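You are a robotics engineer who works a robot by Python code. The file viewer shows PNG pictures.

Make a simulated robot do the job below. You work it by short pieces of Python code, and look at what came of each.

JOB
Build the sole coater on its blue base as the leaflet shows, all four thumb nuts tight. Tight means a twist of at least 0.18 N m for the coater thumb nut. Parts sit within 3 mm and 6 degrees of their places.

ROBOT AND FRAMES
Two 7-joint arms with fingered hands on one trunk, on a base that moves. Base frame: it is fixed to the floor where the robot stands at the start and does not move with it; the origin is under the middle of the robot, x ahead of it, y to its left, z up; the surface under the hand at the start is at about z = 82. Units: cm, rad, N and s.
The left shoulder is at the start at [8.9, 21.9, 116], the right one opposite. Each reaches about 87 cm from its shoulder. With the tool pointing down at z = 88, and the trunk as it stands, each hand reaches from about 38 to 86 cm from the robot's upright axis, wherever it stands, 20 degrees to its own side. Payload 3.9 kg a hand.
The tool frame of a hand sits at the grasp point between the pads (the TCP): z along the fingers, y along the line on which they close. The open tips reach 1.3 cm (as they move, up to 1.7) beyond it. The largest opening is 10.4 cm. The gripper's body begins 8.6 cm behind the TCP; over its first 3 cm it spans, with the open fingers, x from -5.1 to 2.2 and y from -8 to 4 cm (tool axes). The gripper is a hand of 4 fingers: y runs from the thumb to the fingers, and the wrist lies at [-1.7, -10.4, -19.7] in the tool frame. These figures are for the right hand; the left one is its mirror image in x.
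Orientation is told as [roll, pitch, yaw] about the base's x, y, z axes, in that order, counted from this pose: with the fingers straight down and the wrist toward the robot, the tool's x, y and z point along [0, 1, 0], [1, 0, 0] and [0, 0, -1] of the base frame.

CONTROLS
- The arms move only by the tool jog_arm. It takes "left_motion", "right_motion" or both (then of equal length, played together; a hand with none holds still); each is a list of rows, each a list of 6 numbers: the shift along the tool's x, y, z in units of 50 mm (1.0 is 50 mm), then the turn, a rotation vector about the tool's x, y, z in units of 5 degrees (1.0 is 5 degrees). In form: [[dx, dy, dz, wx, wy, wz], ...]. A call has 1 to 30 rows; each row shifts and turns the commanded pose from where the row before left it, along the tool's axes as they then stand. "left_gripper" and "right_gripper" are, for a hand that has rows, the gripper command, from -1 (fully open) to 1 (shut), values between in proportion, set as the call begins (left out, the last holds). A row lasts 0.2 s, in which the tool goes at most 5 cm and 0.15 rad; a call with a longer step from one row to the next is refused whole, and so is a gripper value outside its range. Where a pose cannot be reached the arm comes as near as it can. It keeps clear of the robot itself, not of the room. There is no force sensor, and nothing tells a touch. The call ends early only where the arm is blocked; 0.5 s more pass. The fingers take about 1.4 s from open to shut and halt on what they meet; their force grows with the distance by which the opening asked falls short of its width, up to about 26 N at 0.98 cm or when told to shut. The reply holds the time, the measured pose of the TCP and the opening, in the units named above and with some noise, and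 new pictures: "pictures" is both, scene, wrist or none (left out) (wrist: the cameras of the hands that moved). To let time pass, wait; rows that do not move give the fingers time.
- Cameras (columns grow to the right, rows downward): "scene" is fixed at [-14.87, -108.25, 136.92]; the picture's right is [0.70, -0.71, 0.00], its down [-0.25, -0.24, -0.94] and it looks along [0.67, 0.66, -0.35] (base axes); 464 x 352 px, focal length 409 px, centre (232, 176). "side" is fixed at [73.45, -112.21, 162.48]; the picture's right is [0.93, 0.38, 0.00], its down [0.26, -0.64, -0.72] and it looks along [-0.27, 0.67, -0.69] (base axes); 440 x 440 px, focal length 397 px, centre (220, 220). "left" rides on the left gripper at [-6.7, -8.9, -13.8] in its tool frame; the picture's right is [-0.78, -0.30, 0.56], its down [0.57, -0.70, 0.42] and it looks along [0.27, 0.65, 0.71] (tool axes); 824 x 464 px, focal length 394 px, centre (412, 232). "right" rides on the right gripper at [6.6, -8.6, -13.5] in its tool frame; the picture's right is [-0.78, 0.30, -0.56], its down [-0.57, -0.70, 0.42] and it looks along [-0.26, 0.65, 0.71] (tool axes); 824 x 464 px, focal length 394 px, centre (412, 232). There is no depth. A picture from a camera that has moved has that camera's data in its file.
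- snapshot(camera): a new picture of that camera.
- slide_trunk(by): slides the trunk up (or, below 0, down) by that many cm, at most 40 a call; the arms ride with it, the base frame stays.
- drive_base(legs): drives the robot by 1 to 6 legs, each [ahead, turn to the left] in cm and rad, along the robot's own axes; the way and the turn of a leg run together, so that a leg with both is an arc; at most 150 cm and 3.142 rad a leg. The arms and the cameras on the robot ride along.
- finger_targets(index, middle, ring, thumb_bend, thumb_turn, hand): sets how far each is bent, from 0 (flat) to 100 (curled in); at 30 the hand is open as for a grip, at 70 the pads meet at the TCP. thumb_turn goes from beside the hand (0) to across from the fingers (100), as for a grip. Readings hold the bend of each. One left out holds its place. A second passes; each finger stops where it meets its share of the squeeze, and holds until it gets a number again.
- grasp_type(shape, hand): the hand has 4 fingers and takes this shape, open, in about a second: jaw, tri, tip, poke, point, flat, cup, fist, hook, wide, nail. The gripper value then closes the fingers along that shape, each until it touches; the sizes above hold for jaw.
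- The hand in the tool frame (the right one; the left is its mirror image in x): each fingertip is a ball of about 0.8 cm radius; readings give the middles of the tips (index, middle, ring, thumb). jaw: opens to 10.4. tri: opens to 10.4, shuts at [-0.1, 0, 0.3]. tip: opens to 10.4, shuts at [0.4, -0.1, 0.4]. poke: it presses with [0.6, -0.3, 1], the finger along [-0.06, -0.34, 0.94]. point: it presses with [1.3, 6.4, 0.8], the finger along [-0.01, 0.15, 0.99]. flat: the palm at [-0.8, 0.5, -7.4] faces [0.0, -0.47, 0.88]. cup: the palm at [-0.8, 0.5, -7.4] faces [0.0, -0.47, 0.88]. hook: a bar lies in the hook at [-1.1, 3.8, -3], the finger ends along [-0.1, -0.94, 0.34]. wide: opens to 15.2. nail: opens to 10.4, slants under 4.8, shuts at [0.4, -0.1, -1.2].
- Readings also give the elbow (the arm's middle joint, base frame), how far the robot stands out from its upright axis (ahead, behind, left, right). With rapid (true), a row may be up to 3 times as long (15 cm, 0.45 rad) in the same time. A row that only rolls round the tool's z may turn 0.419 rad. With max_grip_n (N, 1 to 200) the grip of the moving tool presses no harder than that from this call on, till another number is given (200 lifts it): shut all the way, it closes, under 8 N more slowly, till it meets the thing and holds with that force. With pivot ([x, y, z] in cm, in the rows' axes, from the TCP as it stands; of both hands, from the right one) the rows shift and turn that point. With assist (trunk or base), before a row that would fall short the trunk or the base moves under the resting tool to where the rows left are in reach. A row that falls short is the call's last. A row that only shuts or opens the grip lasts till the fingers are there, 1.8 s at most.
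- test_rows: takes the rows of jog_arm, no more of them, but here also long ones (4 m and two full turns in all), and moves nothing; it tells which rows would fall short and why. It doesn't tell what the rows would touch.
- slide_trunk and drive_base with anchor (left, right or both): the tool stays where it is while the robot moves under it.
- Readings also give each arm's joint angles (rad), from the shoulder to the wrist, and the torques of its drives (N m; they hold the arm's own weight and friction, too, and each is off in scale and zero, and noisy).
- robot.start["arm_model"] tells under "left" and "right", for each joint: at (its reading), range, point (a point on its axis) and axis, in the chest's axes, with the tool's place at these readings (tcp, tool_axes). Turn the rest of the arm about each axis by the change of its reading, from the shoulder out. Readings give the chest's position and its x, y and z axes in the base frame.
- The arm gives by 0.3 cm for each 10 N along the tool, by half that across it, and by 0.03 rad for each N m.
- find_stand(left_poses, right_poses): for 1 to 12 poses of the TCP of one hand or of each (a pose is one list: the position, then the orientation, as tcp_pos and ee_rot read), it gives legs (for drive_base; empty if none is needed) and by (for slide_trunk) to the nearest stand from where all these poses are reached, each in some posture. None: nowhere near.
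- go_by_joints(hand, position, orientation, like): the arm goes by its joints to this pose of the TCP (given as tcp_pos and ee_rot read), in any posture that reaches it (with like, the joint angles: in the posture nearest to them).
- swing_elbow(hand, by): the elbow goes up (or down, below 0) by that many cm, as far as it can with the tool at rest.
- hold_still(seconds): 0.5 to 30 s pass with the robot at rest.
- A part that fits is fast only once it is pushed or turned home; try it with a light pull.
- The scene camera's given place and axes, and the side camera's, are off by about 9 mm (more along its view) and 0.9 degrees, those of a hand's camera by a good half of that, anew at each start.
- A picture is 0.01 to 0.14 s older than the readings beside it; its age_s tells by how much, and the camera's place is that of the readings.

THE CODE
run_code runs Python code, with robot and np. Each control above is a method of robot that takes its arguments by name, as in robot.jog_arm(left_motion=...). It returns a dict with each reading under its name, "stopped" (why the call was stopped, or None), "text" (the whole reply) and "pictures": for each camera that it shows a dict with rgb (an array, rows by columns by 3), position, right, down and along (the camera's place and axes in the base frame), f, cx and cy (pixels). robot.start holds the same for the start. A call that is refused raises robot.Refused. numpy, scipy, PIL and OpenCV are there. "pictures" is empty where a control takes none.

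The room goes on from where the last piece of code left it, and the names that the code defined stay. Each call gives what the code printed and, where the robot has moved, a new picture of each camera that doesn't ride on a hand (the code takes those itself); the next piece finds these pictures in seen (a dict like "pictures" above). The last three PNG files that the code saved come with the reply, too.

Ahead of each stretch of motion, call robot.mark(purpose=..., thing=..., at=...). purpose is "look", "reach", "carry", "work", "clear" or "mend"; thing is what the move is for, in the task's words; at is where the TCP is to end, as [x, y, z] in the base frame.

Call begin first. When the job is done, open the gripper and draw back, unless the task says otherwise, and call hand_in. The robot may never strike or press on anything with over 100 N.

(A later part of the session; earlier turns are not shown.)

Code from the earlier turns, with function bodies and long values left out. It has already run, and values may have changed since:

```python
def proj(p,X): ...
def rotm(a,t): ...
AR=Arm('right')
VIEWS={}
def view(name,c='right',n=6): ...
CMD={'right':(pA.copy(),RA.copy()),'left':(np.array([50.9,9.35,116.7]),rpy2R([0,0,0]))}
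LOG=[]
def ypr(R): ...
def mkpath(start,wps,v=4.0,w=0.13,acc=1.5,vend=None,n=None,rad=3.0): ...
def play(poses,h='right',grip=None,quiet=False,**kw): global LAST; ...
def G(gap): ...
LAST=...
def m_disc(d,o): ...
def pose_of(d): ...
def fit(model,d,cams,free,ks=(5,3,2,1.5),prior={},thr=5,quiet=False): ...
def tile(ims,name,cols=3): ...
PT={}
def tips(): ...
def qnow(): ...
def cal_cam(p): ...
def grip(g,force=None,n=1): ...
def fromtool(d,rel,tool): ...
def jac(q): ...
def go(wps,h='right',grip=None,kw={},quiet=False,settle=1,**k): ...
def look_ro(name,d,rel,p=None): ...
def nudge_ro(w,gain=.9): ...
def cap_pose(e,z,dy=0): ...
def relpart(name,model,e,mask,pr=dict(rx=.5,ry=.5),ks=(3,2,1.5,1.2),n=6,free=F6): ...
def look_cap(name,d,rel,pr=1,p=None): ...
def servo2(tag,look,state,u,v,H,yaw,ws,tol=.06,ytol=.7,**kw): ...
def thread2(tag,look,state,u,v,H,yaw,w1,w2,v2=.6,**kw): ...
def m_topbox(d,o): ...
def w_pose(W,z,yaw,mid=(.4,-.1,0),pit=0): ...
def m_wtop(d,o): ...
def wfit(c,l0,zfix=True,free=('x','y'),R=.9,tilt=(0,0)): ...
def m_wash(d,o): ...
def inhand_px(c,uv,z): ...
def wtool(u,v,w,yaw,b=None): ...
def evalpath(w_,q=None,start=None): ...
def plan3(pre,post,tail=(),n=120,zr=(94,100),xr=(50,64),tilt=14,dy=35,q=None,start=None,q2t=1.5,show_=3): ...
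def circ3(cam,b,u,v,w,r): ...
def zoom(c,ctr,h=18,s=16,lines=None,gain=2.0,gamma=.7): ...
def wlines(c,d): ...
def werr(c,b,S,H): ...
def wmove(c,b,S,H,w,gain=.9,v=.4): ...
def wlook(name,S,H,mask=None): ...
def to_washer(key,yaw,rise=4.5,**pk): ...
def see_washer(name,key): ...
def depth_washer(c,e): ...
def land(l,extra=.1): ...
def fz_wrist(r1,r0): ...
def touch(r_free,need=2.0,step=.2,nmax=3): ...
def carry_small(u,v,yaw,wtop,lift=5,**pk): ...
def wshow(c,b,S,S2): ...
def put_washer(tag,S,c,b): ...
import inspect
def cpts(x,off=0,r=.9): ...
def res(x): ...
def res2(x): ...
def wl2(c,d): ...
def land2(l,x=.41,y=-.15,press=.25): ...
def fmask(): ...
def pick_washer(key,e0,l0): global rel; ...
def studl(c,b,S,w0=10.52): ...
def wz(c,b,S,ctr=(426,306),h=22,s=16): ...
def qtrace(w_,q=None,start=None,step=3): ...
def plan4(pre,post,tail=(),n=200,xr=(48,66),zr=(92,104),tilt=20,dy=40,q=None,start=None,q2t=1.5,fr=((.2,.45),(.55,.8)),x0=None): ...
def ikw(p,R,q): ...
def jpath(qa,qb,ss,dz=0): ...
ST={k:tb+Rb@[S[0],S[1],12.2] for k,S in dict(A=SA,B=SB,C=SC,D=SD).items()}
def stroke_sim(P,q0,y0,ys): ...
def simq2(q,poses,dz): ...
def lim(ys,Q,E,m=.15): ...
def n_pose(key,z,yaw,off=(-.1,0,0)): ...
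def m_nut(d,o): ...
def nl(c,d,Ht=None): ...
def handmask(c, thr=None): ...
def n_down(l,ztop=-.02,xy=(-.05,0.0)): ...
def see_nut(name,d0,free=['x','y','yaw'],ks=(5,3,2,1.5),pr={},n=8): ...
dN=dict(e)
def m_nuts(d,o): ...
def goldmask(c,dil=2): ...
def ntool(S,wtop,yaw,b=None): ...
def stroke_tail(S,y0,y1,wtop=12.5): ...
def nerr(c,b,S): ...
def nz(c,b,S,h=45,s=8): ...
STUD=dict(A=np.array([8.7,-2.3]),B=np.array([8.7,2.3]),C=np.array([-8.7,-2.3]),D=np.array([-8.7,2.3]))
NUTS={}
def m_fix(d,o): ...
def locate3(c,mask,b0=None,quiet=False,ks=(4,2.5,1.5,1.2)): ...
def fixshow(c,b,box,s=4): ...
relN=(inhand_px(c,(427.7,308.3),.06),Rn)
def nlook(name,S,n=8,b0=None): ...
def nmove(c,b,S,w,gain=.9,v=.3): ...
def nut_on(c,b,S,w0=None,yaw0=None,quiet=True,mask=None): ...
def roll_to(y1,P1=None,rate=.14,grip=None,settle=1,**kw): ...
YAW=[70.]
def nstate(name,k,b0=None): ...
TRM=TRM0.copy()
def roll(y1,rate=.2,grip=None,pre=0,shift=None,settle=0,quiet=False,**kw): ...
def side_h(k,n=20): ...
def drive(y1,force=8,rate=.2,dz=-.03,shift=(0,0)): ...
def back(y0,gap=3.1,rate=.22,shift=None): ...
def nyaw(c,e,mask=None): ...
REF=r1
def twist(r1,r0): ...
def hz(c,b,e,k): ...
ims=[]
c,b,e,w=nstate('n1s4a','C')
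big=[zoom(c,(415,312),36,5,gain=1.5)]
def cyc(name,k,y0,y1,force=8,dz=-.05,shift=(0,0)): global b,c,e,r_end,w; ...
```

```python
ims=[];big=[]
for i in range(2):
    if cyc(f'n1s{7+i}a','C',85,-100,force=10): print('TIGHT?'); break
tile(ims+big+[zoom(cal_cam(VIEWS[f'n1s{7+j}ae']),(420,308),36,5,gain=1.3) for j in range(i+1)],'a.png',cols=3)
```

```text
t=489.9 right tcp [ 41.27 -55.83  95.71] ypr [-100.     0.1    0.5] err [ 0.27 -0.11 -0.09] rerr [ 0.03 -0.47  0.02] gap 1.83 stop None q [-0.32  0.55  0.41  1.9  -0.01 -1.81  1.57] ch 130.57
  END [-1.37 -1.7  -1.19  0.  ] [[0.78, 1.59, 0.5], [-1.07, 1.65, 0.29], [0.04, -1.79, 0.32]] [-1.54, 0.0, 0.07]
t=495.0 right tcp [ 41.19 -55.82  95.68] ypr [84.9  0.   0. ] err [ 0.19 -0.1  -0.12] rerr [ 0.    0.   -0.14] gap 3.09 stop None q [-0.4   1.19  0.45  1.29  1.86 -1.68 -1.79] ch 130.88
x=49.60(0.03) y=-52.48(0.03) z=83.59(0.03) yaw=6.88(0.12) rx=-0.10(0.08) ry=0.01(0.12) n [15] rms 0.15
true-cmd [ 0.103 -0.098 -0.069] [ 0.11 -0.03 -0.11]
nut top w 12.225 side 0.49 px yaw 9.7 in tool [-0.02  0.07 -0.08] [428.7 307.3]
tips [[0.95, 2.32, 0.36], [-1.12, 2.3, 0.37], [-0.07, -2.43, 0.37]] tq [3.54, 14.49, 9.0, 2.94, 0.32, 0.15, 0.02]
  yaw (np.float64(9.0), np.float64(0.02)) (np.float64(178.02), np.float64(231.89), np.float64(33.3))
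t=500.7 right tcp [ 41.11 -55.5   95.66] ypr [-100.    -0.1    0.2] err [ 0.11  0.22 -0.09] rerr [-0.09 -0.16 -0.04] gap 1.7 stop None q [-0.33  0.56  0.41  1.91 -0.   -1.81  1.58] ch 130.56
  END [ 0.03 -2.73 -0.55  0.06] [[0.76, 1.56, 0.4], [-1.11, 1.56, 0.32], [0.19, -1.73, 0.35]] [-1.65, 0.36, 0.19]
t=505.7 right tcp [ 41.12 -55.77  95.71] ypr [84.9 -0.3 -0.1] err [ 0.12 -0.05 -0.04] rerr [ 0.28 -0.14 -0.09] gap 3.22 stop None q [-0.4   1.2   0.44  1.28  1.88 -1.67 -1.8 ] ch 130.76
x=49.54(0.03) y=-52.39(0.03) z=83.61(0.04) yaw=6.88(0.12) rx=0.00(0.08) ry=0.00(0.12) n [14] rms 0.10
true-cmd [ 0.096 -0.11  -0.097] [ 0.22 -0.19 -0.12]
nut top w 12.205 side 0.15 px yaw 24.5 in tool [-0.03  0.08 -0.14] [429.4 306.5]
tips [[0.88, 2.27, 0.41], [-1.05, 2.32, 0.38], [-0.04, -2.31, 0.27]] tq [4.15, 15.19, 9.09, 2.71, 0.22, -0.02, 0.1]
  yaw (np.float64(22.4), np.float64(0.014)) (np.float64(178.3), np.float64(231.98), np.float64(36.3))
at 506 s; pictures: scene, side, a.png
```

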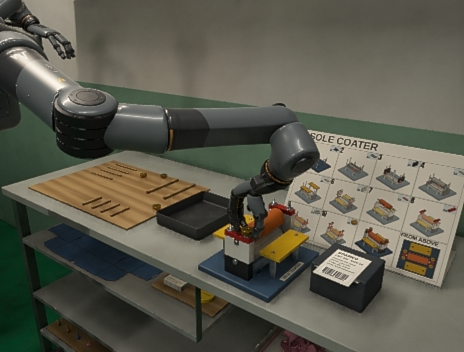

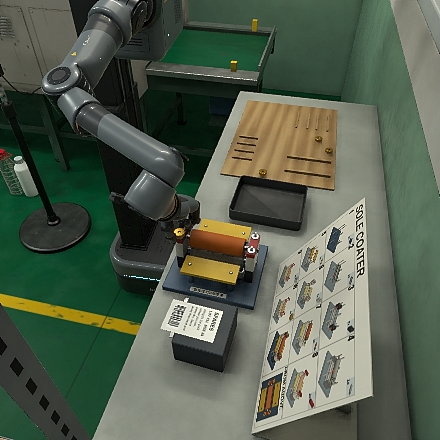

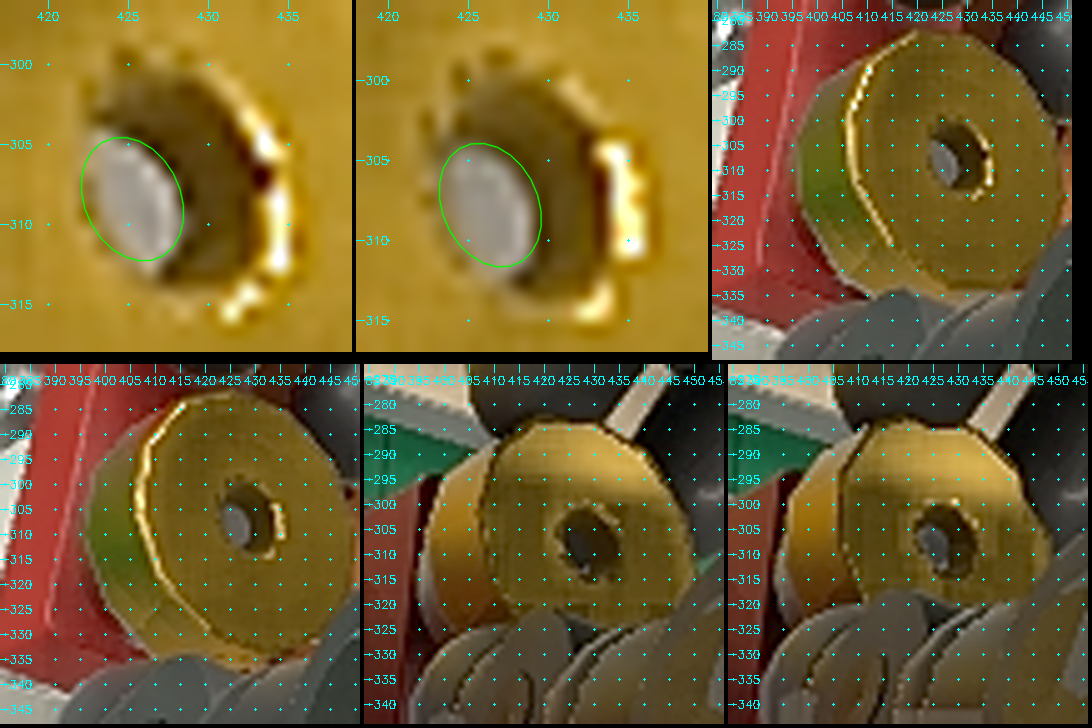

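```python
def firm(name,k,force,steps,rate=.07,tmax=.33):
    global c,b,e,w
    r0=LAST; play([CMD['right']]*4,grip=1,max_grip_n=force,quiet=True); r00=LAST
    def obs(nm):
        global c,b,e,w
        p=view(nm,n=6); c=cal_cam(p); b=locate3(c,TRM,quiet=True); e,w=nut_on(c,b,STUD[k]); tw=twist(LAST,r0)[0]
        print('  yaw',YAW[0],'nut',nyaw(c,e),'twist',tw,LAST['right_joint torques'][4:],tips()[[0,1,3]].tolist(),LAST['right_finger_gap']); ims.append(zoom(c,(424,308),36,7,gain=1.4)); return tw[3]
    obs(name+'0')
    for i,s in enumerate(steps):
        roll(YAW[0]-s,rate=rate,quiet=True)
        if obs(f'{name}{i+1}')>tmax: break
ims=[]; firm('n1t','C',20,[10,10,10]); tile(ims,'a.png',cols=2)
```

```text
nut top w 12.175 side 2.21 px yaw 22.1 in tool [-0.15  0.1  -0.12] [430.2 305.6]
  yaw 85 nut (np.float64(22.2), np.float64(0.021)) twist [ 0.46  0.31  0.33 -0.06] [0.4, 0.06, 0.04] [[0.77, 1.61, 0.28], [-1.17, 1.48, 0.29], [-0.03, -1.79, 0.17]] 1.81
nut top w 12.110 side 0.95 px yaw 21.0 in tool [-0.21  0.1  -0.12] [431.8 307.3]
  yaw 75 nut (np.float64(18.4), np.float64(0.02)) twist [0.45 2.1  0.81 0.13] [0.82, 0.19, 0.24] [[0.74, 1.47, 0.22], [-1.17, 1.48, 0.29], [-0.23, -1.68, 0.19]] 1.68
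nut top w 12.115 side 0.81 px yaw 29.7 in tool [-0.22  0.1  -0.14] [432.1 307.4]
  yaw 65 nut (np.float64(18.0), np.float64(0.014)) twist [ 3.17 -0.34  1.55  0.27] [0.55, 1.1, 0.23] [[0.74, 1.47, 0.22], [-1.17, 1.48, 0.29], [-0.23, -1.68, 0.19]] 1.65
nut top w 12.130 side 0.22 px yaw 3.3 in tool [-0.22  0.14 -0.06] [431.7 307.7]
  yaw 55 nut (np.float64(8.6), np.float64(0.006)) twist [ 3.24 -1.33  1.4   0.31] [0.39, 1.41, 0.24] [[0.74, 1.47, 0.22], [-1.17, 1.48, 0.29], [-0.02, -1.64, 0.29]] 1.64
at 511 s; pictures: scene, side, a.png
```

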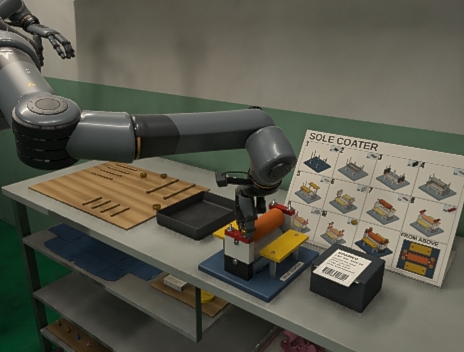

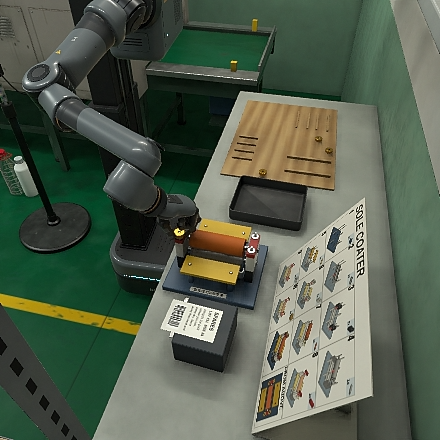

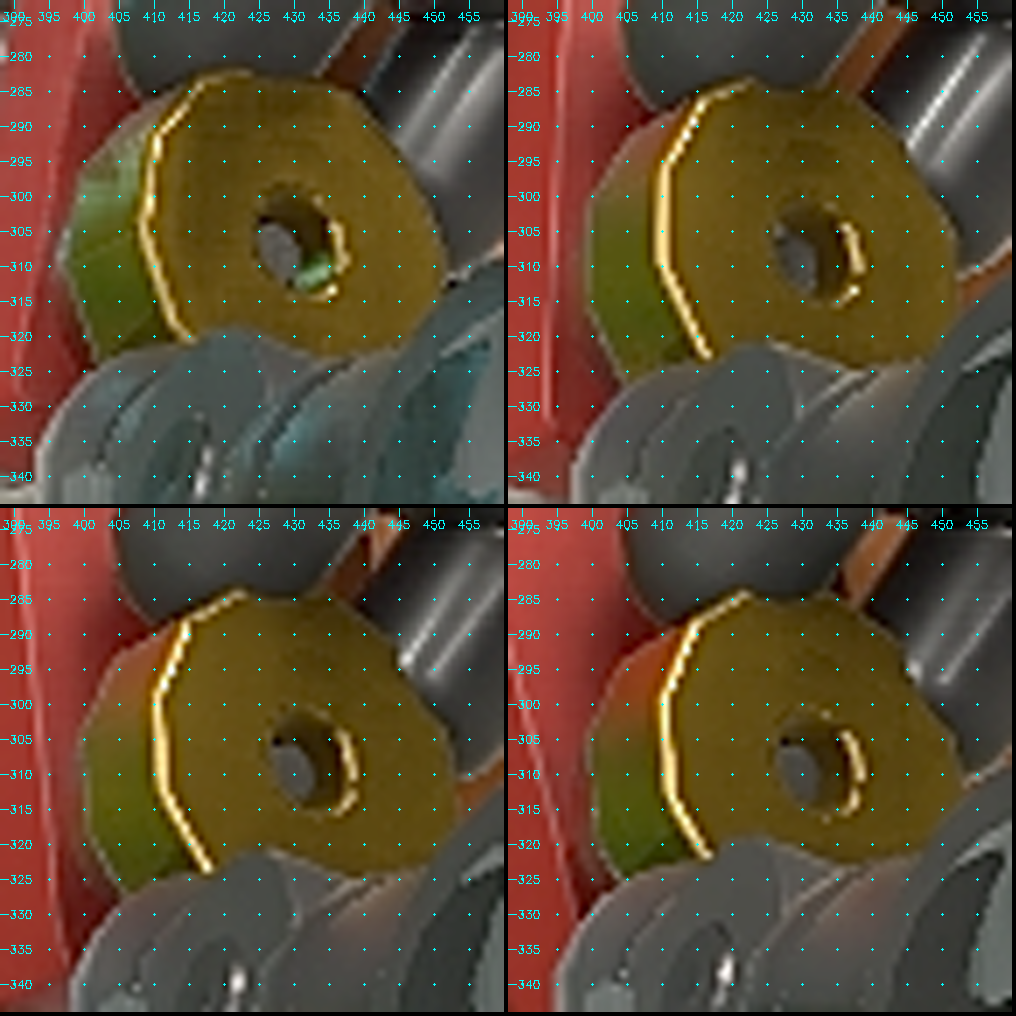

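```python
s_=[robot.snapshot(camera='side') for i in range(3)]; print([k for k in s_[0]]); print([x.get('right_joint torques') for x in s_])
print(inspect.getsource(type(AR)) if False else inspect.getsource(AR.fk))
print(len(LOG))
```

```text
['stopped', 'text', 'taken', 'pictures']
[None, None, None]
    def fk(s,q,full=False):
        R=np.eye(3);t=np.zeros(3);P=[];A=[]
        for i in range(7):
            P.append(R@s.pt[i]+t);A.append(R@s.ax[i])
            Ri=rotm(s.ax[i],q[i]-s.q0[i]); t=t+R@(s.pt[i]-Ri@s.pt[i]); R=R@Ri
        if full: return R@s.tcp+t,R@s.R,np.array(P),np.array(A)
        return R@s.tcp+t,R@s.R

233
at 511 s; pictures: none, as the robot has not moved
```

```python
def greg(q):
    R=np.eye(3);t=np.zeros(3);P=[];A=[];Rs=[]
    for i in range(7):
        P.append((R@AR.pt[i]+t)/100);A.append(R@AR.ax[i]); Ri=rotm(AR.ax[i],q[i]-AR.q0[i]); t=t+R@(AR.pt[i]-Ri@AR.pt[i]); R=R@Ri; Rs.append(R)
    Y=np.zeros((7,7,3))
    for j in range(7):
        for i in range(j,7): Y[j,i]=np.cross(A[j],Rs[i].T)[:,2]
    return [Y[j,j:].ravel() for j in range(7)]
def feats(r,rp):
    q=np.array(r['right_joint angles']); dq=q-np.array(rp['right_joint angles']); Y=greg(q); return [np.r_[Y[j],1,np.tanh(dq[j]/.01)] for j in range(7)]
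RS=[l[1] for l in LOG if 'right_joint torques' in l[1]]
FE=[feats(RS[i],RS[i-1]) for i in range(1,len(RS))]; TQ=np.array([r['right_joint torques'] for r in RS[1:]]); GM=[];SG=[]
for j in range(7):
    A=np.array([f[j] for f in FE]); y=TQ[:,j]; w_=np.ones(len(y))
    for it in range(15):
        x=np.linalg.solve((A*w_[:,None]).T@(A*w_[:,None])+1e-3*np.eye(A.shape[1]),(A*w_[:,None]).T@(y*w_)); r=y-A@x; s=1.48*np.median(abs(r)); w_=1/np.sqrt(1+(r/(1.5*s))**2)
    GM.append(x);SG.append(s); print(j+1,'sd %.3f fric %.3f off %.2f'%(s,x[-1],x[-2]))
def ext(i=-1):
    RS=[l[1] for l in LOG if 'right_joint torques' in l[1]]; r,rp=RS[i],RS[i-1]; f=feats(r,rp); dt=np.array(r['right_joint torques'])-[f[j]@GM[j] for j in range(7)]
    J=jac(np.array(r['right_joint angles'])); w=1/np.array(SG); A=np.c_[J[:3].T,-J[5]]; Aw=A*w[:,None]; x=np.linalg.lstsq(Aw,dt*w,rcond=None)[0]
    return r['time_s'],round(np.degrees(r['right_ee_rot'][2])),r['right_finger_gap'],x.round(2),round(float(np.sqrt(np.linalg.inv(Aw.T@Aw)[3,3])),2),dt[4:].round(2)
for i in range(-30,0): print(*ext(i))
```

```text
1 sd 0.515 fric 0.048 off 1.72
2 sd 0.510 fric -0.119 off 0.51
3 sd 0.385 fric -0.006 off 1.64
4 sd 0.337 fric 0.062 off 0.55
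5 sd 0.103 fric -0.015 off 0.21
6 sd 0.098 fric 0.007 off 0.60
7 sd 0.043 fric -0.002 off 0.04
419.2 25 4.15 [0.3  0.15 0.12 0.02] 0.05 [-0.03  0.04  0.03]
420.4 25 4.16 [-0.73 -0.53 -1.1   0.09] 0.05 [ 0.22 -0.36  0.04]
421.1 25 2.96 [-2.04 -1.22 -2.64 -0.08] 0.05 [ 0.39 -0.64 -0.13]
422.6 25 1.84 [ 0.44  0.05  0.21 -0.02] 0.05 [-0.04  0.1  -0.01]
426.8 70 1.74 [ 0.28 -0.51  0.25  0.03] 0.05 [-0.09  0.11  0.01]
427.8 70 1.74 [ 0.17 -0.31 -1.31 -0.02] 0.05 [-0.13  0.04 -0.04]
429.2 70 1.74 [ 0.09 -0.2  -0.05 -0.  ] 0.05 [-0.03  0.03 -0.01]
430.0 70 1.84 [-0.77 -0.82 -1.17 -0.02] 0.05 [-0.28 -0.12 -0.03]
430.8 70 1.84 [-1.1  -1.18 -0.87  0.02] 0.05 [-0.34 -0.14 -0.  ]
431.5 70 1.84 [-1.28 -1.89  0.14 -0.02] 0.05 [-0.45 -0.13 -0.03]
434.3 -15 1.82 [-2.19 -2.7   0.46  0.06] 0.05 [-0.65 -0.4  -0.07]
437.1 -100 1.68 [-3.69  3.11 -0.87  0.09] 0.05 [ 0.5  -0.97 -0.12]
438.4 -100 3.01 [ 0.28 -0.12  0.01 -0.03] 0.05 [ 0.05  0.05 -0.01]
442.9 85 3.04 [-0.12 -0.11 -0.37 -0.01] 0.05 [-0.1  -0.01 -0.  ]
448.5 -100 1.63 [0.31 0.37 0.95 0.01] 0.05 [-0.03  0.07  0.02]
453.7 85 2.83 [-0.22 -0.18 -0.49 -0.02] 0.05 [-0.11 -0.03 -0.01]
458.9 -100 1.26 [-1.78 -1.16 -2.21  0.09] 0.05 [ 0.03 -0.45  0.01]
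463.9 85 3.2 [-0.12  0.1  -0.52 -0.07] 0.05 [ 0.01 -0.04 -0.05]
469.2 -100 1.72 [-1.36 -1.56 -1.15 -0.07] 0.05 [-0.06 -0.24 -0.08]
474.3 85 2.98 [-0.13  0.22 -1.22 -0.05] 0.05 [ 0.02 -0.03 -0.05]
479.5 -100 1.51 [-0.52 -0.02 -0.04  0.1 ] 0.05 [-0.06 -0.19  0.06]
484.8 85 3.03 [-0.04  0.35 -1.55  0.04] 0.05 [-0.01  0.08  0.03]
489.9 -100 1.83 [-1.35 -1.01  0.32  0.03] 0.05 [-0.29 -0.3   0.  ]
495.0 85 3.09 [ 0.41  0.63 -1.89 -0.03] 0.05 [ 0.12  0.12 -0.05]
500.7 -100 1.7 [ 0.31 -1.82  0.8   0.08] 0.05 [-0.4   0.07  0.12]
505.7 85 3.22 [-0.28  0.18 -0.27  0.02] 0.05 [ 0.01 -0.04  0.03]
507.5 85 1.81 [ 0.3   0.58 -0.23 -0.03] 0.05 [ 0.18  0.04 -0.03]
508.8 75 1.68 [0.48 2.21 0.53 0.17] 0.05 [0.57 0.08 0.17]
510.1 65 1.65 [ 3.23 -0.3   1.74  0.3 ] 0.05 [0.29 0.88 0.16]
511.3 55 1.64 [ 3.76 -0.95  1.58  0.33] 0.05 [0.16 1.09 0.17]
at 511 s; pictures: none, as the robot has not moved
```

```python
roll(YAW[0]-8,rate=.07); print(*ext())
c,b,e,w=nstate('n1t4','C'); print(nyaw(c,e))
tile([zoom(cal_cam(VIEWS[n_]),(426,306),32,8,gain=1.4) for n_ in('n1t2','n1t3','n1t4')],'a.png')
```

```text
t=512.4 right tcp [ 41.02 -55.56  95.72] ypr [47.3 -0.1  0.2] err [ 0.02  0.16 -0.03] rerr [0.24 0.09 0.27] gap 1.69 stop None q [-0.68  1.05  0.65  1.56  1.83 -1.27 -1.22] ch 130.65
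512.4 47 1.69 [ 3.8  -1.29  1.01  0.32] 0.05 [0.02 1.07 0.16]
x=49.59(0.03) y=-52.38(0.01) z=83.56(0.03) yaw=6.85(0.10) rx=-0.11(0.04) ry=0.06(0.10) n [66] rms 0.26
true-cmd [-0.122 -0.033 -0.082] [0.38 0.05 0.29]
nut top w 12.140 side 0.20 px yaw 13.6 in tool [-0.18  0.17 -0.06] [431.4 307.2]
tips [[0.74, 1.47, 0.22], [-1.17, 1.48, 0.29], [0.08, -1.7, 0.18]] tq [3.81, 12.96, 11.67, 3.36, 0.2, 1.48, 0.23]
(np.float64(3.0), np.float64(0.018))
at 512 s; pictures: scene, side, a.png
```

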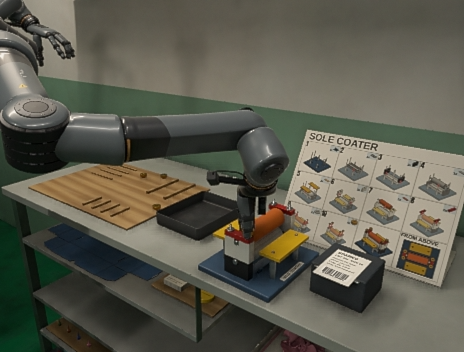

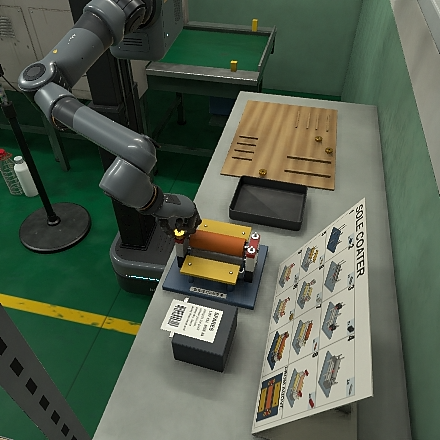

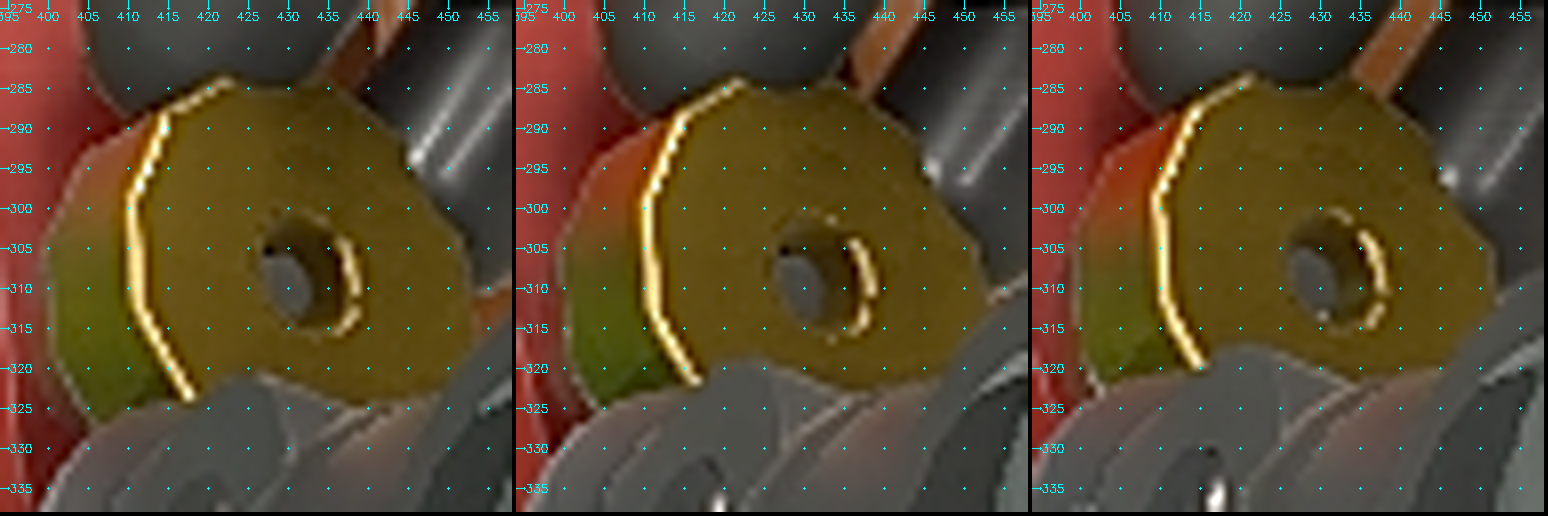

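```python
NUTS['C']=12.18
cc,Rcur=CMD['right']
pre=[(cc+[0,0,3.5],Rcur,2)]; post=[n_pose('n2',90,30),n_pose('n2',86.2,30)+(2,)]; tail=[n_pose('n2',84.1,30)]
w_=plan3(pre,post,tail,n=100,xr=(44,58),zr=(94,102)); m,E,q2,q6,qe,n_=evalpath(w_+tail); assert m>.1 and E<.005 and q2<1.8
po=mkpath(CMD['right'],w_); print([p_[0].round(1).tolist() for p_ in po[:9]])
robot.mark(purpose='clear',thing='thumb nut',at=(cc+[0,0,3.5]).round(1).tolist())
grip(G(3.4),n=2); print(*ext())
c,b,e,w=nstate('n1r','C'); print(nyaw(c,e)); ims=[zoom(c,(420,306),45,8,gain=1.4)]
robot.mark(purpose='reach',thing='thumb nut',at=tail[0][0].round(1).tolist())
go(w_,kw=dict(max_grip_n=8)); r_free=LAST; print(tips().tolist())
def find_nut(name,key,z=84.2):
    p=view(name,n=8); c=cal_cam(p); c['mask']=goldmask(c); d=PT[key][1]
    e=fit(m_nuts,dict(dN,x=d['x'],y=d['y'],z=z,yaw=0,rx=0,ry=0),[c],['x','y'],ks=(7,4,2.5,1.5)); e['yaw']=nyaw(c,e)[0]; e=fit(m_nuts,e,[c],['x','y','yaw'],ks=(1.5,1.2))
    t,R=c['tool']; l=R.T@(pose_of(e)[0]-t); print('in tool',l.round(2)); return c,e,l
c,e,l=find_nut('n2a','n2'); ims.append(zoom(c,proj(c,pose_of(e)[0]),45,8,gain=1.4,lines=nl(c,e))); tile(ims,'a.png')
```

```text
via [44.8  0.5 94.6  0.   0.   0. ] marg 0.21 q2 1.08 q6 -0.79 [-0.19  0.68 -0.51  2.04  0.24 -0.89  0.4 ] 18
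[[41.0, -55.7, 97.2], [41.1, -55.4, 98.7], [41.4, -53.4, 98.8], [42.0, -49.8, 98.0], [42.6, -46.0, 97.2], [43.3, -42.3, 96.5], [43.9, -38.5, 95.7], [44.5, -34.8, 94.9], [45.2, -31.0, 94.2]]
t=513.8 right tcp [ 41.06 -55.78  95.74] ypr [46.9  0.   0.1] err [ 0.06 -0.06 -0.01] rerr [ 0.08  0.08 -0.07] gap 3.46 stop None q [-0.68  1.05  0.66  1.57  1.83 -1.27 -1.22] ch 130.65
 tips [[0.91, 2.51, 0.37], [-1.12, 2.46, 0.36], [-3.05, -0.7, -5.51], [0.09, -2.6, 0.42]] [57.0, 57.0, 96.0, 57.0, 100.0]
513.8 47 3.46 [ 0.12  0.18 -0.81 -0.02] 0.05 [ 0.06  0.02 -0.03]
x=49.52(0.03) y=-52.44(0.01) z=83.52(0.03) yaw=6.86(0.10) rx=-0.21(0.05) ry=0.07(0.11) n [66] rms 0.27
true-cmd [ 0.044 -0.094  0.016] [ 0.3  -0.01 -0.09]
nut top w 12.200 side 0.63 px yaw 28.6 in tool [-0.02  0.1  -0.02] [428.1 307.2]
tips [[0.91, 2.51, 0.37], [-1.12, 2.46, 0.36], [0.09, -2.6, 0.42]] tq [0.89, 11.67, 10.01, 3.33, 0.22, 0.43, 0.04]
(np.float64(28.8), np.float64(0.018))
t=517.6 right tcp [ 48.77 -10.74  86.16] ypr [29.8  0.1 -0.1] err [ 0.22  0.14 -0.04] rerr [-0.08  0.02 -0.21] gap 3.46 stop None q [-0.2   0.67 -0.48  2.1   0.26 -0.96  0.38] ch 130.6
[[0.91, 2.51, 0.37], [-1.12, 2.46, 0.36], [-3.02, -0.77, -5.34], [0.09, -2.6, 0.42]]
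x=48.55(0.00) y=-10.85(0.00) n [77] rms 0.23
x=48.55(0.00) y=-10.86(0.00) yaw=25.38(1.19) n [76] rms 0.20
in tool [ 0.04 -0.2   1.93]
at 518 s; pictures: scene, side, a.png
```

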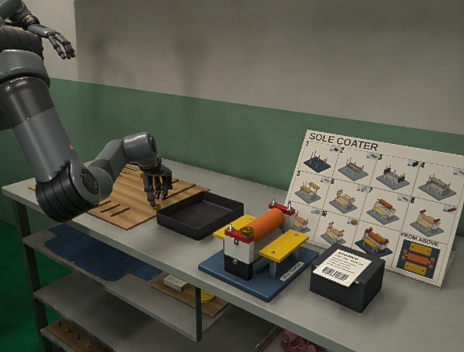

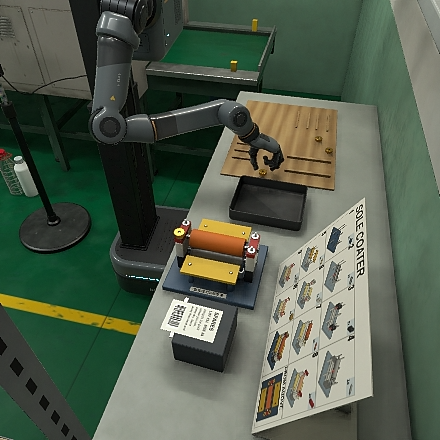

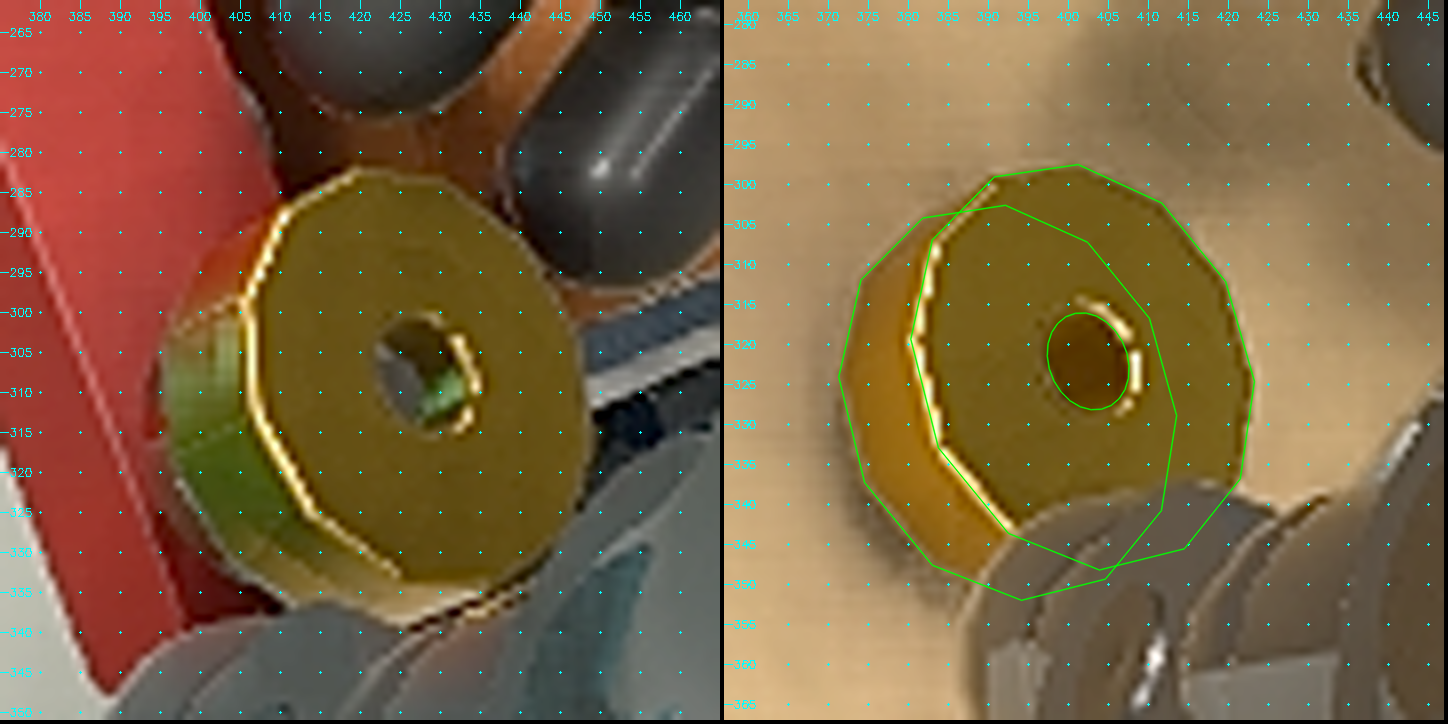

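```python
def pick_nut(key,e,l,dest):
    global relN,c
    PT[key]=(m_disc,dict(e)); n_down(l,ztop=.06,xy=(-.05,0.))
    cA,eA,lA=find_nut(key+'b',key)
    play([CMD['right']]*4,grip=1,max_grip_n=10); print(tips()[[0,1,3]].tolist())
    PT[key]=(m_disc,dict(eA)); cB,eB,lB=find_nut(key+'c',key)
    robot.mark(purpose='carry',thing='thumb nut',at=dest)
    t,R=cB['tool']; relN=(lB,R.T@pose_of(eB)[1])
    tile([zoom(cA,(424,308),40,9,gain=1.4,lines=nl(cA,eA)),zoom(cB,(424,308),40,9,gain=1.4,lines=nl(cB,eB))],'a.png'); return cB,eB
cB,eB=pick_nut('n2',e,l,ST['D'].round(1).tolist())
cc,Rcur=CMD['right']; Y0=90; end=ntool(STUD['D'],14.2,Y0); pre=[(cc+[0,0,5],Rcur,2.2)]; post=[(end[0]+[1,4,2.2],end[1]),end+(1.5,)]; tail=stroke_tail(STUD['D'],Y0,-105)
w_=plan3(pre,post,tail,n=200,xr=(42,58),zr=(94,101),tilt=22,dy=45); qtrace(w_+tail)
```

```text
t=518.5 right tcp [ 48.5  -10.89  84.16] ypr [29.9  0.1 -0.1] err [ 0.17  0.01 -0.17] rerr [-0.08  0.02 -0.15] gap 3.46 stop None q [-0.21  0.66 -0.49  2.05  0.23 -0.91  0.37] ch 130.6
Fz 0.6
x=48.62(0.00) y=-10.93(0.00) n [85] rms 0.28
x=48.62(0.00) y=-10.93(0.00) yaw=24.87(1.27) n [83] rms 0.24
in tool [-0.09  0.18  0.05]
t=520.6 right tcp [ 48.5  -10.9   84.17] ypr [29.8 -0.1 -0.1] err [ 0.17  0.   -0.16] rerr [-0.02 -0.08 -0.21] gap 1.93 stop None q [-0.21  0.66 -0.49  2.05  0.23 -0.91  0.37] ch 130.6
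[[0.76, 1.74, 0.37], [-1.05, 1.64, 0.46], [-0.02, -1.78, 0.2]]
x=48.63(0.01) y=-11.01(0.01) n [44] rms 0.24
x=48.63(0.01) y=-11.01(0.01) yaw=26.56(2.00) n [43] rms 0.23
in tool [-0.16  0.15  0.06]
via [43.9  0.4 98.4 -2.6  4.1  0.1] marg 0.06 q2 1.25 q6 -0.64 [-0.37  0.64  0.29  2.01  0.09 -1.95  1.81] 45
[ 48. -11.  86.] [30.  0.  0.] [-0.21  0.68 -0.48  2.1   0.25 -0.94  0.37] 0.42
[ 47. -15.  91.] [36.  1. -0.] [-0.28  0.86 -0.32  2.28  0.51 -1.    0.27] 0.23
[ 45. -25.  97.] [50.  3. -0.] [-0.6   1.21  0.18  2.36  1.22 -0.9  -0.22] 0.15
[ 43. -36.  99.] [70.  2.  0.] [-0.74  1.2   0.54  2.1   1.81 -1.17 -1.01] 0.41
[ 41. -47. 100.] [89.  0.  0.] [-0.63  1.25  0.56  1.69  2.   -1.55 -1.58] 0.46
[ 41. -51.  98.] [90.  0.  0.] [-0.58  1.25  0.51  1.54  1.99 -1.6  -1.72] 0.4
[ 40. -51.  96.] [79.  0.  0.] [-0.62  1.2   0.52  1.54  1.97 -1.48 -1.61] 0.52
[ 40. -51.  96.] [57.  0.  0.] [-0.78  1.11  0.63  1.69  1.92 -1.24 -1.29] 0.37
[ 40. -51.  96.] [35.  0.  0.] [-0.92  1.04  0.68  1.86  1.78 -0.97 -0.9 ] 0.23
[ 40. -51.  96.] [13.  0.  0.] [-1.07  1.02  0.65  2.02  1.48 -0.7  -0.33] 0.08
[ 40. -51.  96.] [-9.  0.  0.] [-1.06  0.93  0.56  2.13  0.92 -0.69  0.37] 0.09
[ 40. -51.  96.] [-31.   0.   0.] [-0.92  0.79  0.48  2.19  0.51 -0.95  0.83] 0.23
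[ 40. -51.  96.] [-53.   0.   0.] [-0.78  0.72  0.4   2.19  0.28 -1.25  1.19] 0.32
[ 40. -51.  96.] [-75.   0.   0.] [-0.62  0.69  0.33  2.15  0.16 -1.57  1.49] 0.36
[ 40. -51.  96.] [-97.   0.   0.] [-0.44  0.66  0.29  2.06  0.1  -1.86  1.73] 0.15
[ 40. -51.  96.] [-105.    0.    0.] [-0.37  0.64  0.29  2.01  0.09 -1.95  1.81] 0.06
at 521 s; pictures: scene, side, a.png
```

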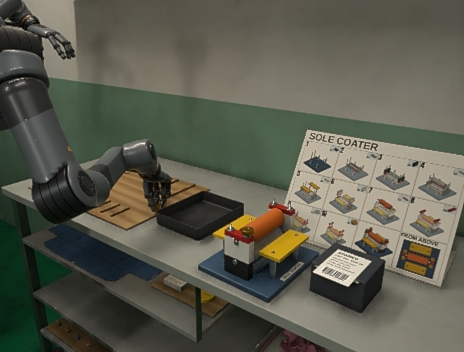

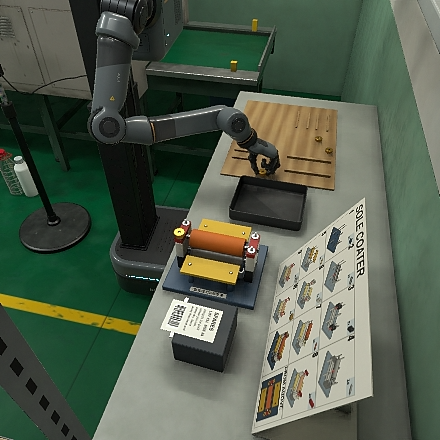

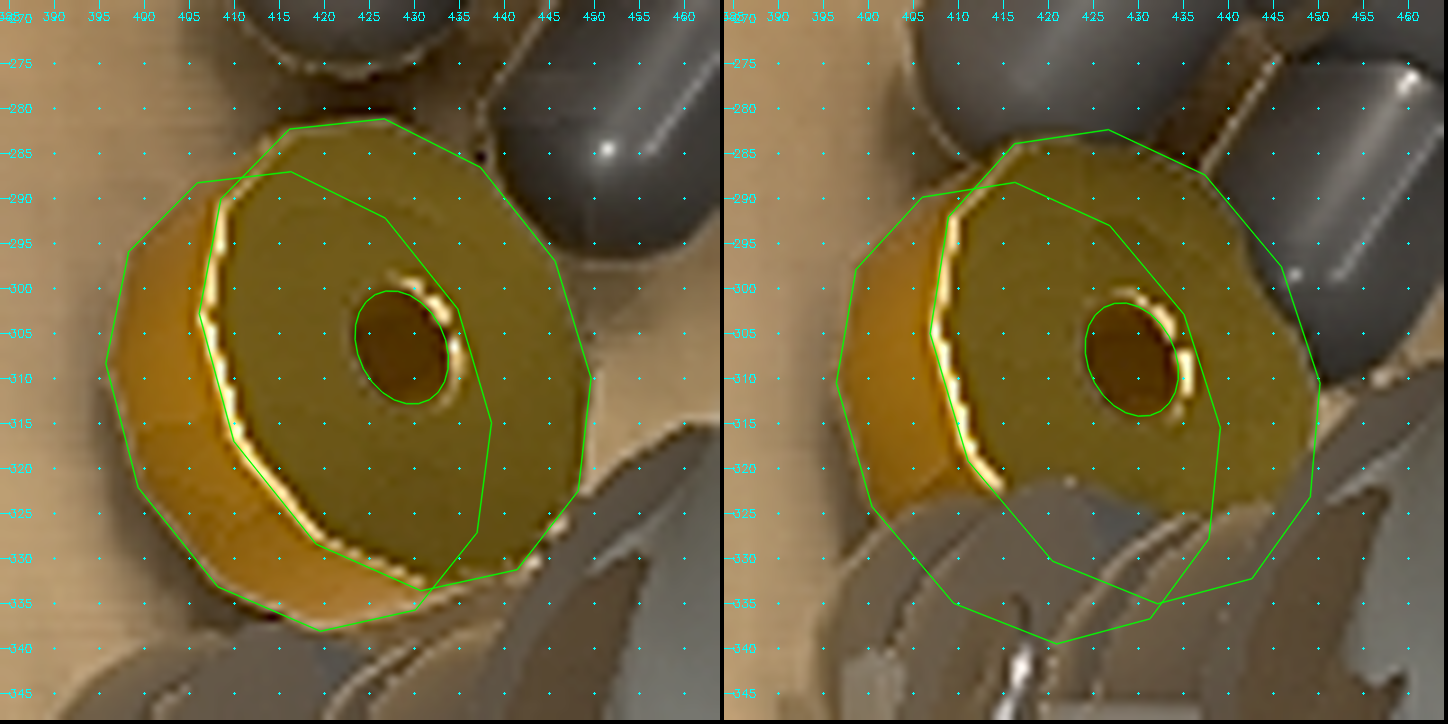

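```python
relN=(inhand_px(cB,proj(cB,pose_of(eB)[0]),.03),relN[1]); HN=1.38
Y0=90; end=ntool(STUD['D'],14.2,Y0); post=[(end[0]+[1,4,2.2],end[1]),end+(1.5,)]; tail=stroke_tail(STUD['D'],Y0,-93)
w_=plan3(pre,post,tail,n=200,xr=(42,58),zr=(94,101),tilt=24,dy=45); m,E,q2,q6,qe,n_=evalpath(w_+tail); print(m,E,q2,q6)
po=mkpath(CMD['right'],w_,v=3.7); print([(p_[0].round(1).tolist(),ypr(p_[1]).round().tolist()) for p_ in po])
assert m>.12 and E<.005 and q2<1.8
go(w_,v=3.7); YAW[0]=Y0; print(tips().tolist())
S=STUD['D']; c,b=nlook('n2e',S)
def inhand_nut(c):
    global relN
    c=dict(c); c['mask']=goldmask(c); t,R=c['tool']; e=fit(m_nuts,fromtool(dN,relN,c['tool']),[c],['x','y','yaw'],ks=(2,1.5,1.2)); te,Re=pose_of(e); px=proj(c,te); relN=(inhand_px(c,px,relN[0][2]),R.T@Re); print(px.round(1),relN[0].round(2))
inhand_nut(c); print(nerr(c,b,S))
tile([nz(c,b,S),fixshow(c,b,(280,200,520,460),3)],'a.png')
```

```text
via [45.8  0.3 97.1 -3.8  7.9  4.4] marg 0.18 q2 1.19 q6 -0.79 [-0.41  0.54  0.34  2.06 -0.01 -1.82  1.56] 43
0.18268831903714255 0.00012142863981969313 1.1889545446082992 -0.7909672258054704
[([48.3, -10.9, 85.7], [30.0, 0.0, 0.0]), ([48.3, -11.0, 87.8], [30.0, 0.0, 0.0]), ([48.2, -11.7, 89.5], [31.0, 0.0, 0.0]), ([47.7, -14.1, 91.3], [34.0, 2.0, 1.0]), ([47.1, -17.0, 93.2], [38.0, 4.0, 2.0]), ([46.5, -20.0, 95.0], [42.0, 6.0, 3.0]), ([45.9, -23.0, 96.6], [46.0, 8.0, 4.0]), ([45.3, -26.3, 97.4], [52.0, 7.0, 4.0]), ([44.6, -29.8, 97.9], [58.0, 5.0, 4.0]), ([44.0, -33.2, 98.3], [64.0, 4.0, 3.0]), ([43.4, -36.6, 98.7], [71.0, 3.0, 3.0]), ([42.8, -40.1, 99.1], [77.0, 2.0, 2.0]), ([42.1, -43.5, 99.5], [83.0, 1.0, 1.0]), ([41.6, -46.3, 99.8], [88.0, 0.0, 0.0]), ([41.3, -47.8, 99.6], [90.0, 0.0, 0.0]), ([41.0, -49.1, 99.0], [90.0, 0.0, 0.0]), ([40.7, -50.3, 98.4], [90.0, 0.0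, 0.0]), ([40.4, -51.3, 97.8], [90.0, 0.0, 0.0])]
t=524.9 right tcp [ 40.44 -51.49  97.96] ypr [90.  -0.2  0.1] err [ 0.01 -0.18  0.15] rerr [ 0.17  0.06 -0.05] gap 1.8 stop None q [-0.48  1.13  0.56  1.52  1.85 -1.72 -1.7 ] ch 130.83
[[0.77, 1.63, 0.41], [-1.13, 1.49, 0.26], [-2.96, -0.5, -6.53], [0.08, -1.76, 0.31]]
x=49.53(0.03) y=-52.51(0.03) z=83.68(0.04) yaw=6.69(0.10) rx=-0.08(0.05) ry=0.00(0.11) n [50] rms 0.27
err [-0.072 -0.104 12.861] true-cmd [-0.058 -0.119  0.041] [ 0.26 -0.03  0.2 ]
x=40.52(0.01) y=-51.44(0.01) yaw=85.06(2.18) n [30] rms 0.26
[428.1 309.1] [-0.1   0.03  0.03]
[-0.126 -0.194 12.861]
at 525 s; pictures: scene, side, a.png
```

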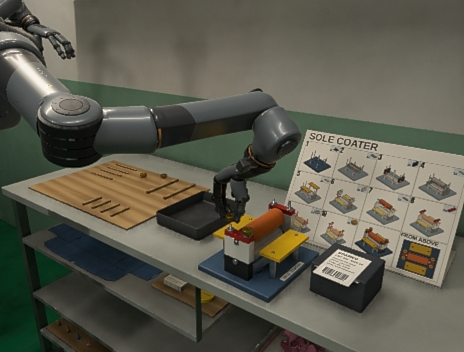

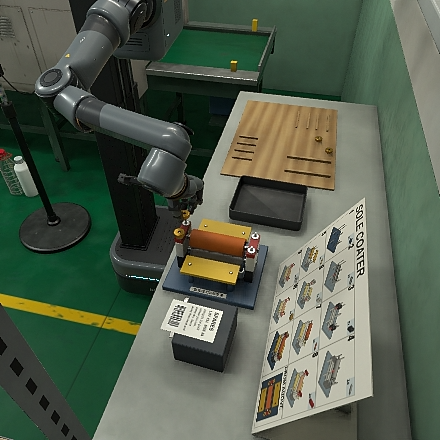

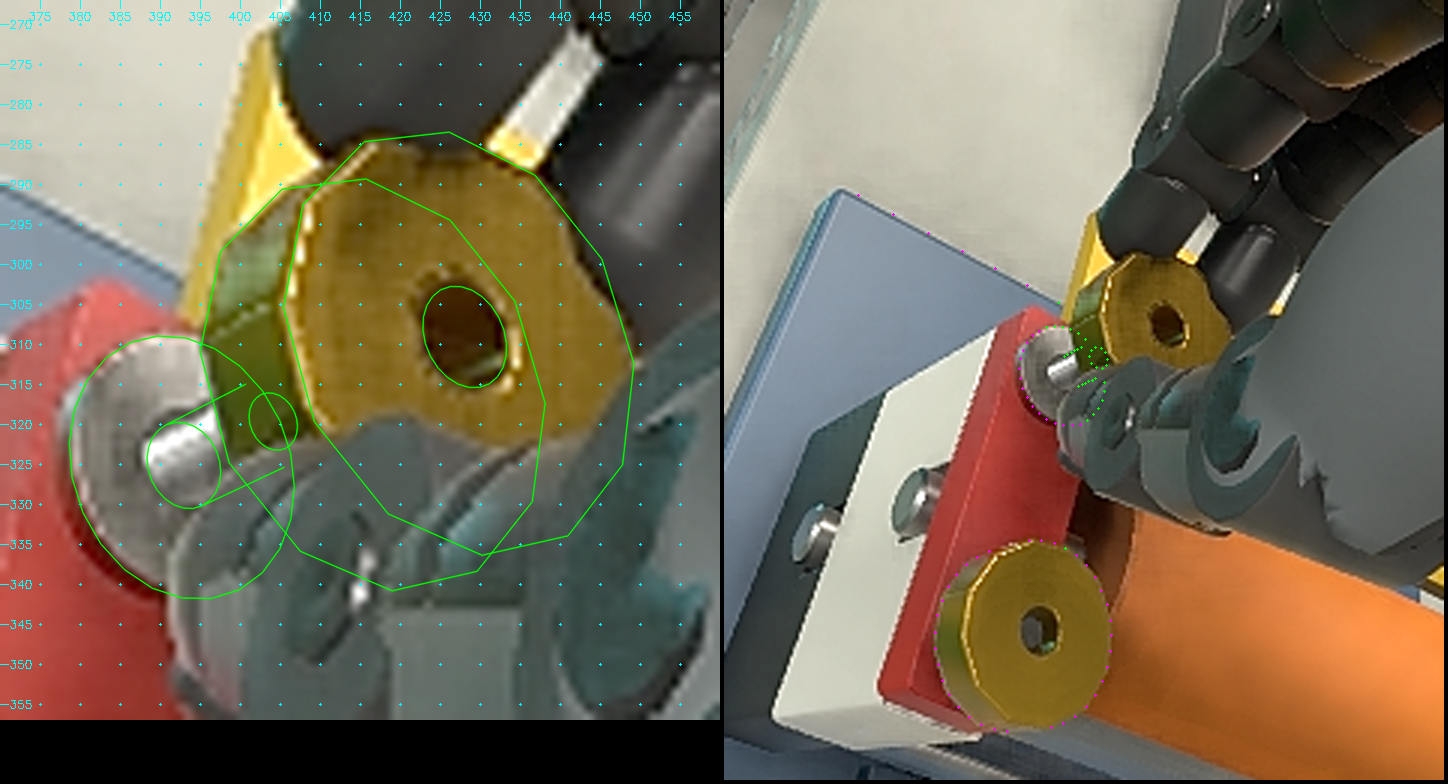

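```python
nmove(c,b,S,12.15,gain=.8); r_free=LAST; c,b=nlook('n2f',S); ims=[nz(c,b,S)]
def n_enter(c,b,S,w=11.55):
    er=nerr(c,b,S); tb,Rb=pose_of(b); cc,Rcur=CMD['right']; d=Rb@[-.7*er[0],-.7*er[1],0]
    go([(cc+d+[0,0,-.08],Rcur,.12),(cc+d+[0,0,w-er[2]],Rcur,.2)],rad=.03); print(*ext())
if np.hypot(*nerr(c,b,S)[:2])<.14:
    n_enter(c,b,S); c,b=nlook('n2g',S); e,w=nut_on(c,b,S); ims.append(nz(c,b,S))
tile(ims,'a.png')
```

```text
x=49.46(0.03) y=-52.59(0.03) z=83.63(0.04) yaw=6.79(0.09) rx=-0.16(0.06) ry=-0.00(0.11) n [49] rms 0.23
err [ 0.149 -0.078 12.039] true-cmd [ 0.12  -0.137 -0.07 ] [0.31 0.02 0.1 ]
at 526 s; pictures: scene, side, a.png
```

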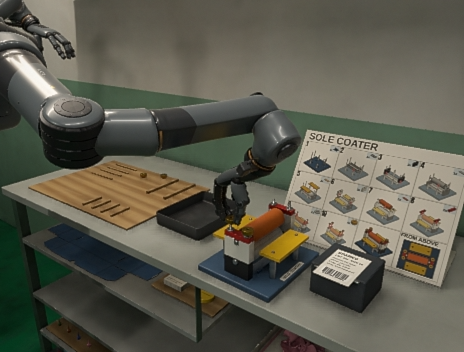

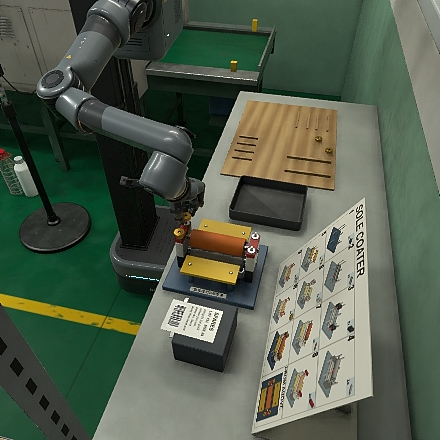

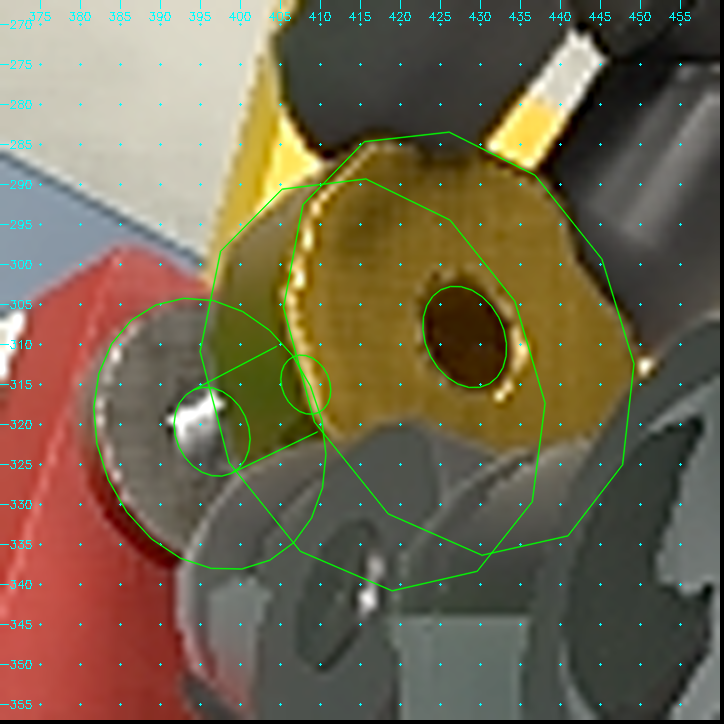

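```python
nmove(c,b,S,12.02,gain=.8,v=.12); r_free=LAST; c,b=nlook('n2f2',S); ims=[nz(c,b,S)]
if np.hypot(*nerr(c,b,S)[:2])<.11:
    n_enter(c,b,S); c,b=nlook('n2g',S); e,w=nut_on(c,b,S); ims.append(nz(c,b,S))
tile(ims,'a.png')
```

```text
x=49.44(0.03) y=-52.42(0.03) z=83.66(0.04) yaw=6.85(0.10) rx=-0.19(0.06) ry=0.01(0.11) n [49] rms 0.27
err [ 0.089  0.055 11.946] true-cmd [ 0.168 -0.06  -0.143] [ 0.32 -0.04  0.05]
t=527.5 right tcp [ 40.49 -51.19  96.59] ypr [90.  -0.2  0.1] err [ 0.16 -0.05 -0.09] rerr [ 0.17  0.06 -0.05] gap 1.8 stop None q [-0.47  1.11  0.52  1.52  1.83 -1.7  -1.72] ch 130.83
527.5 90 1.8 [ 0.43 -0.27 -0.05 -0.01] 0.05 [-0.06  0.09 -0.02]
x=49.47(0.03) y=-52.45(0.03) z=83.59(0.04) yaw=6.81(0.10) rx=-0.13(0.06) ry=-0.02(0.11) n [42] rms 0.22
err [ 0.005  0.034 11.639] true-cmd [ 0.145 -0.046 -0.054] [0.34 0.01 0.13]
nut top w 13.080 side 0.28 px yaw 18.1 in tool [-0.1   0.   -0.03] [428.6 308.9]
at 528 s; pictures: scene, side, a.png
```

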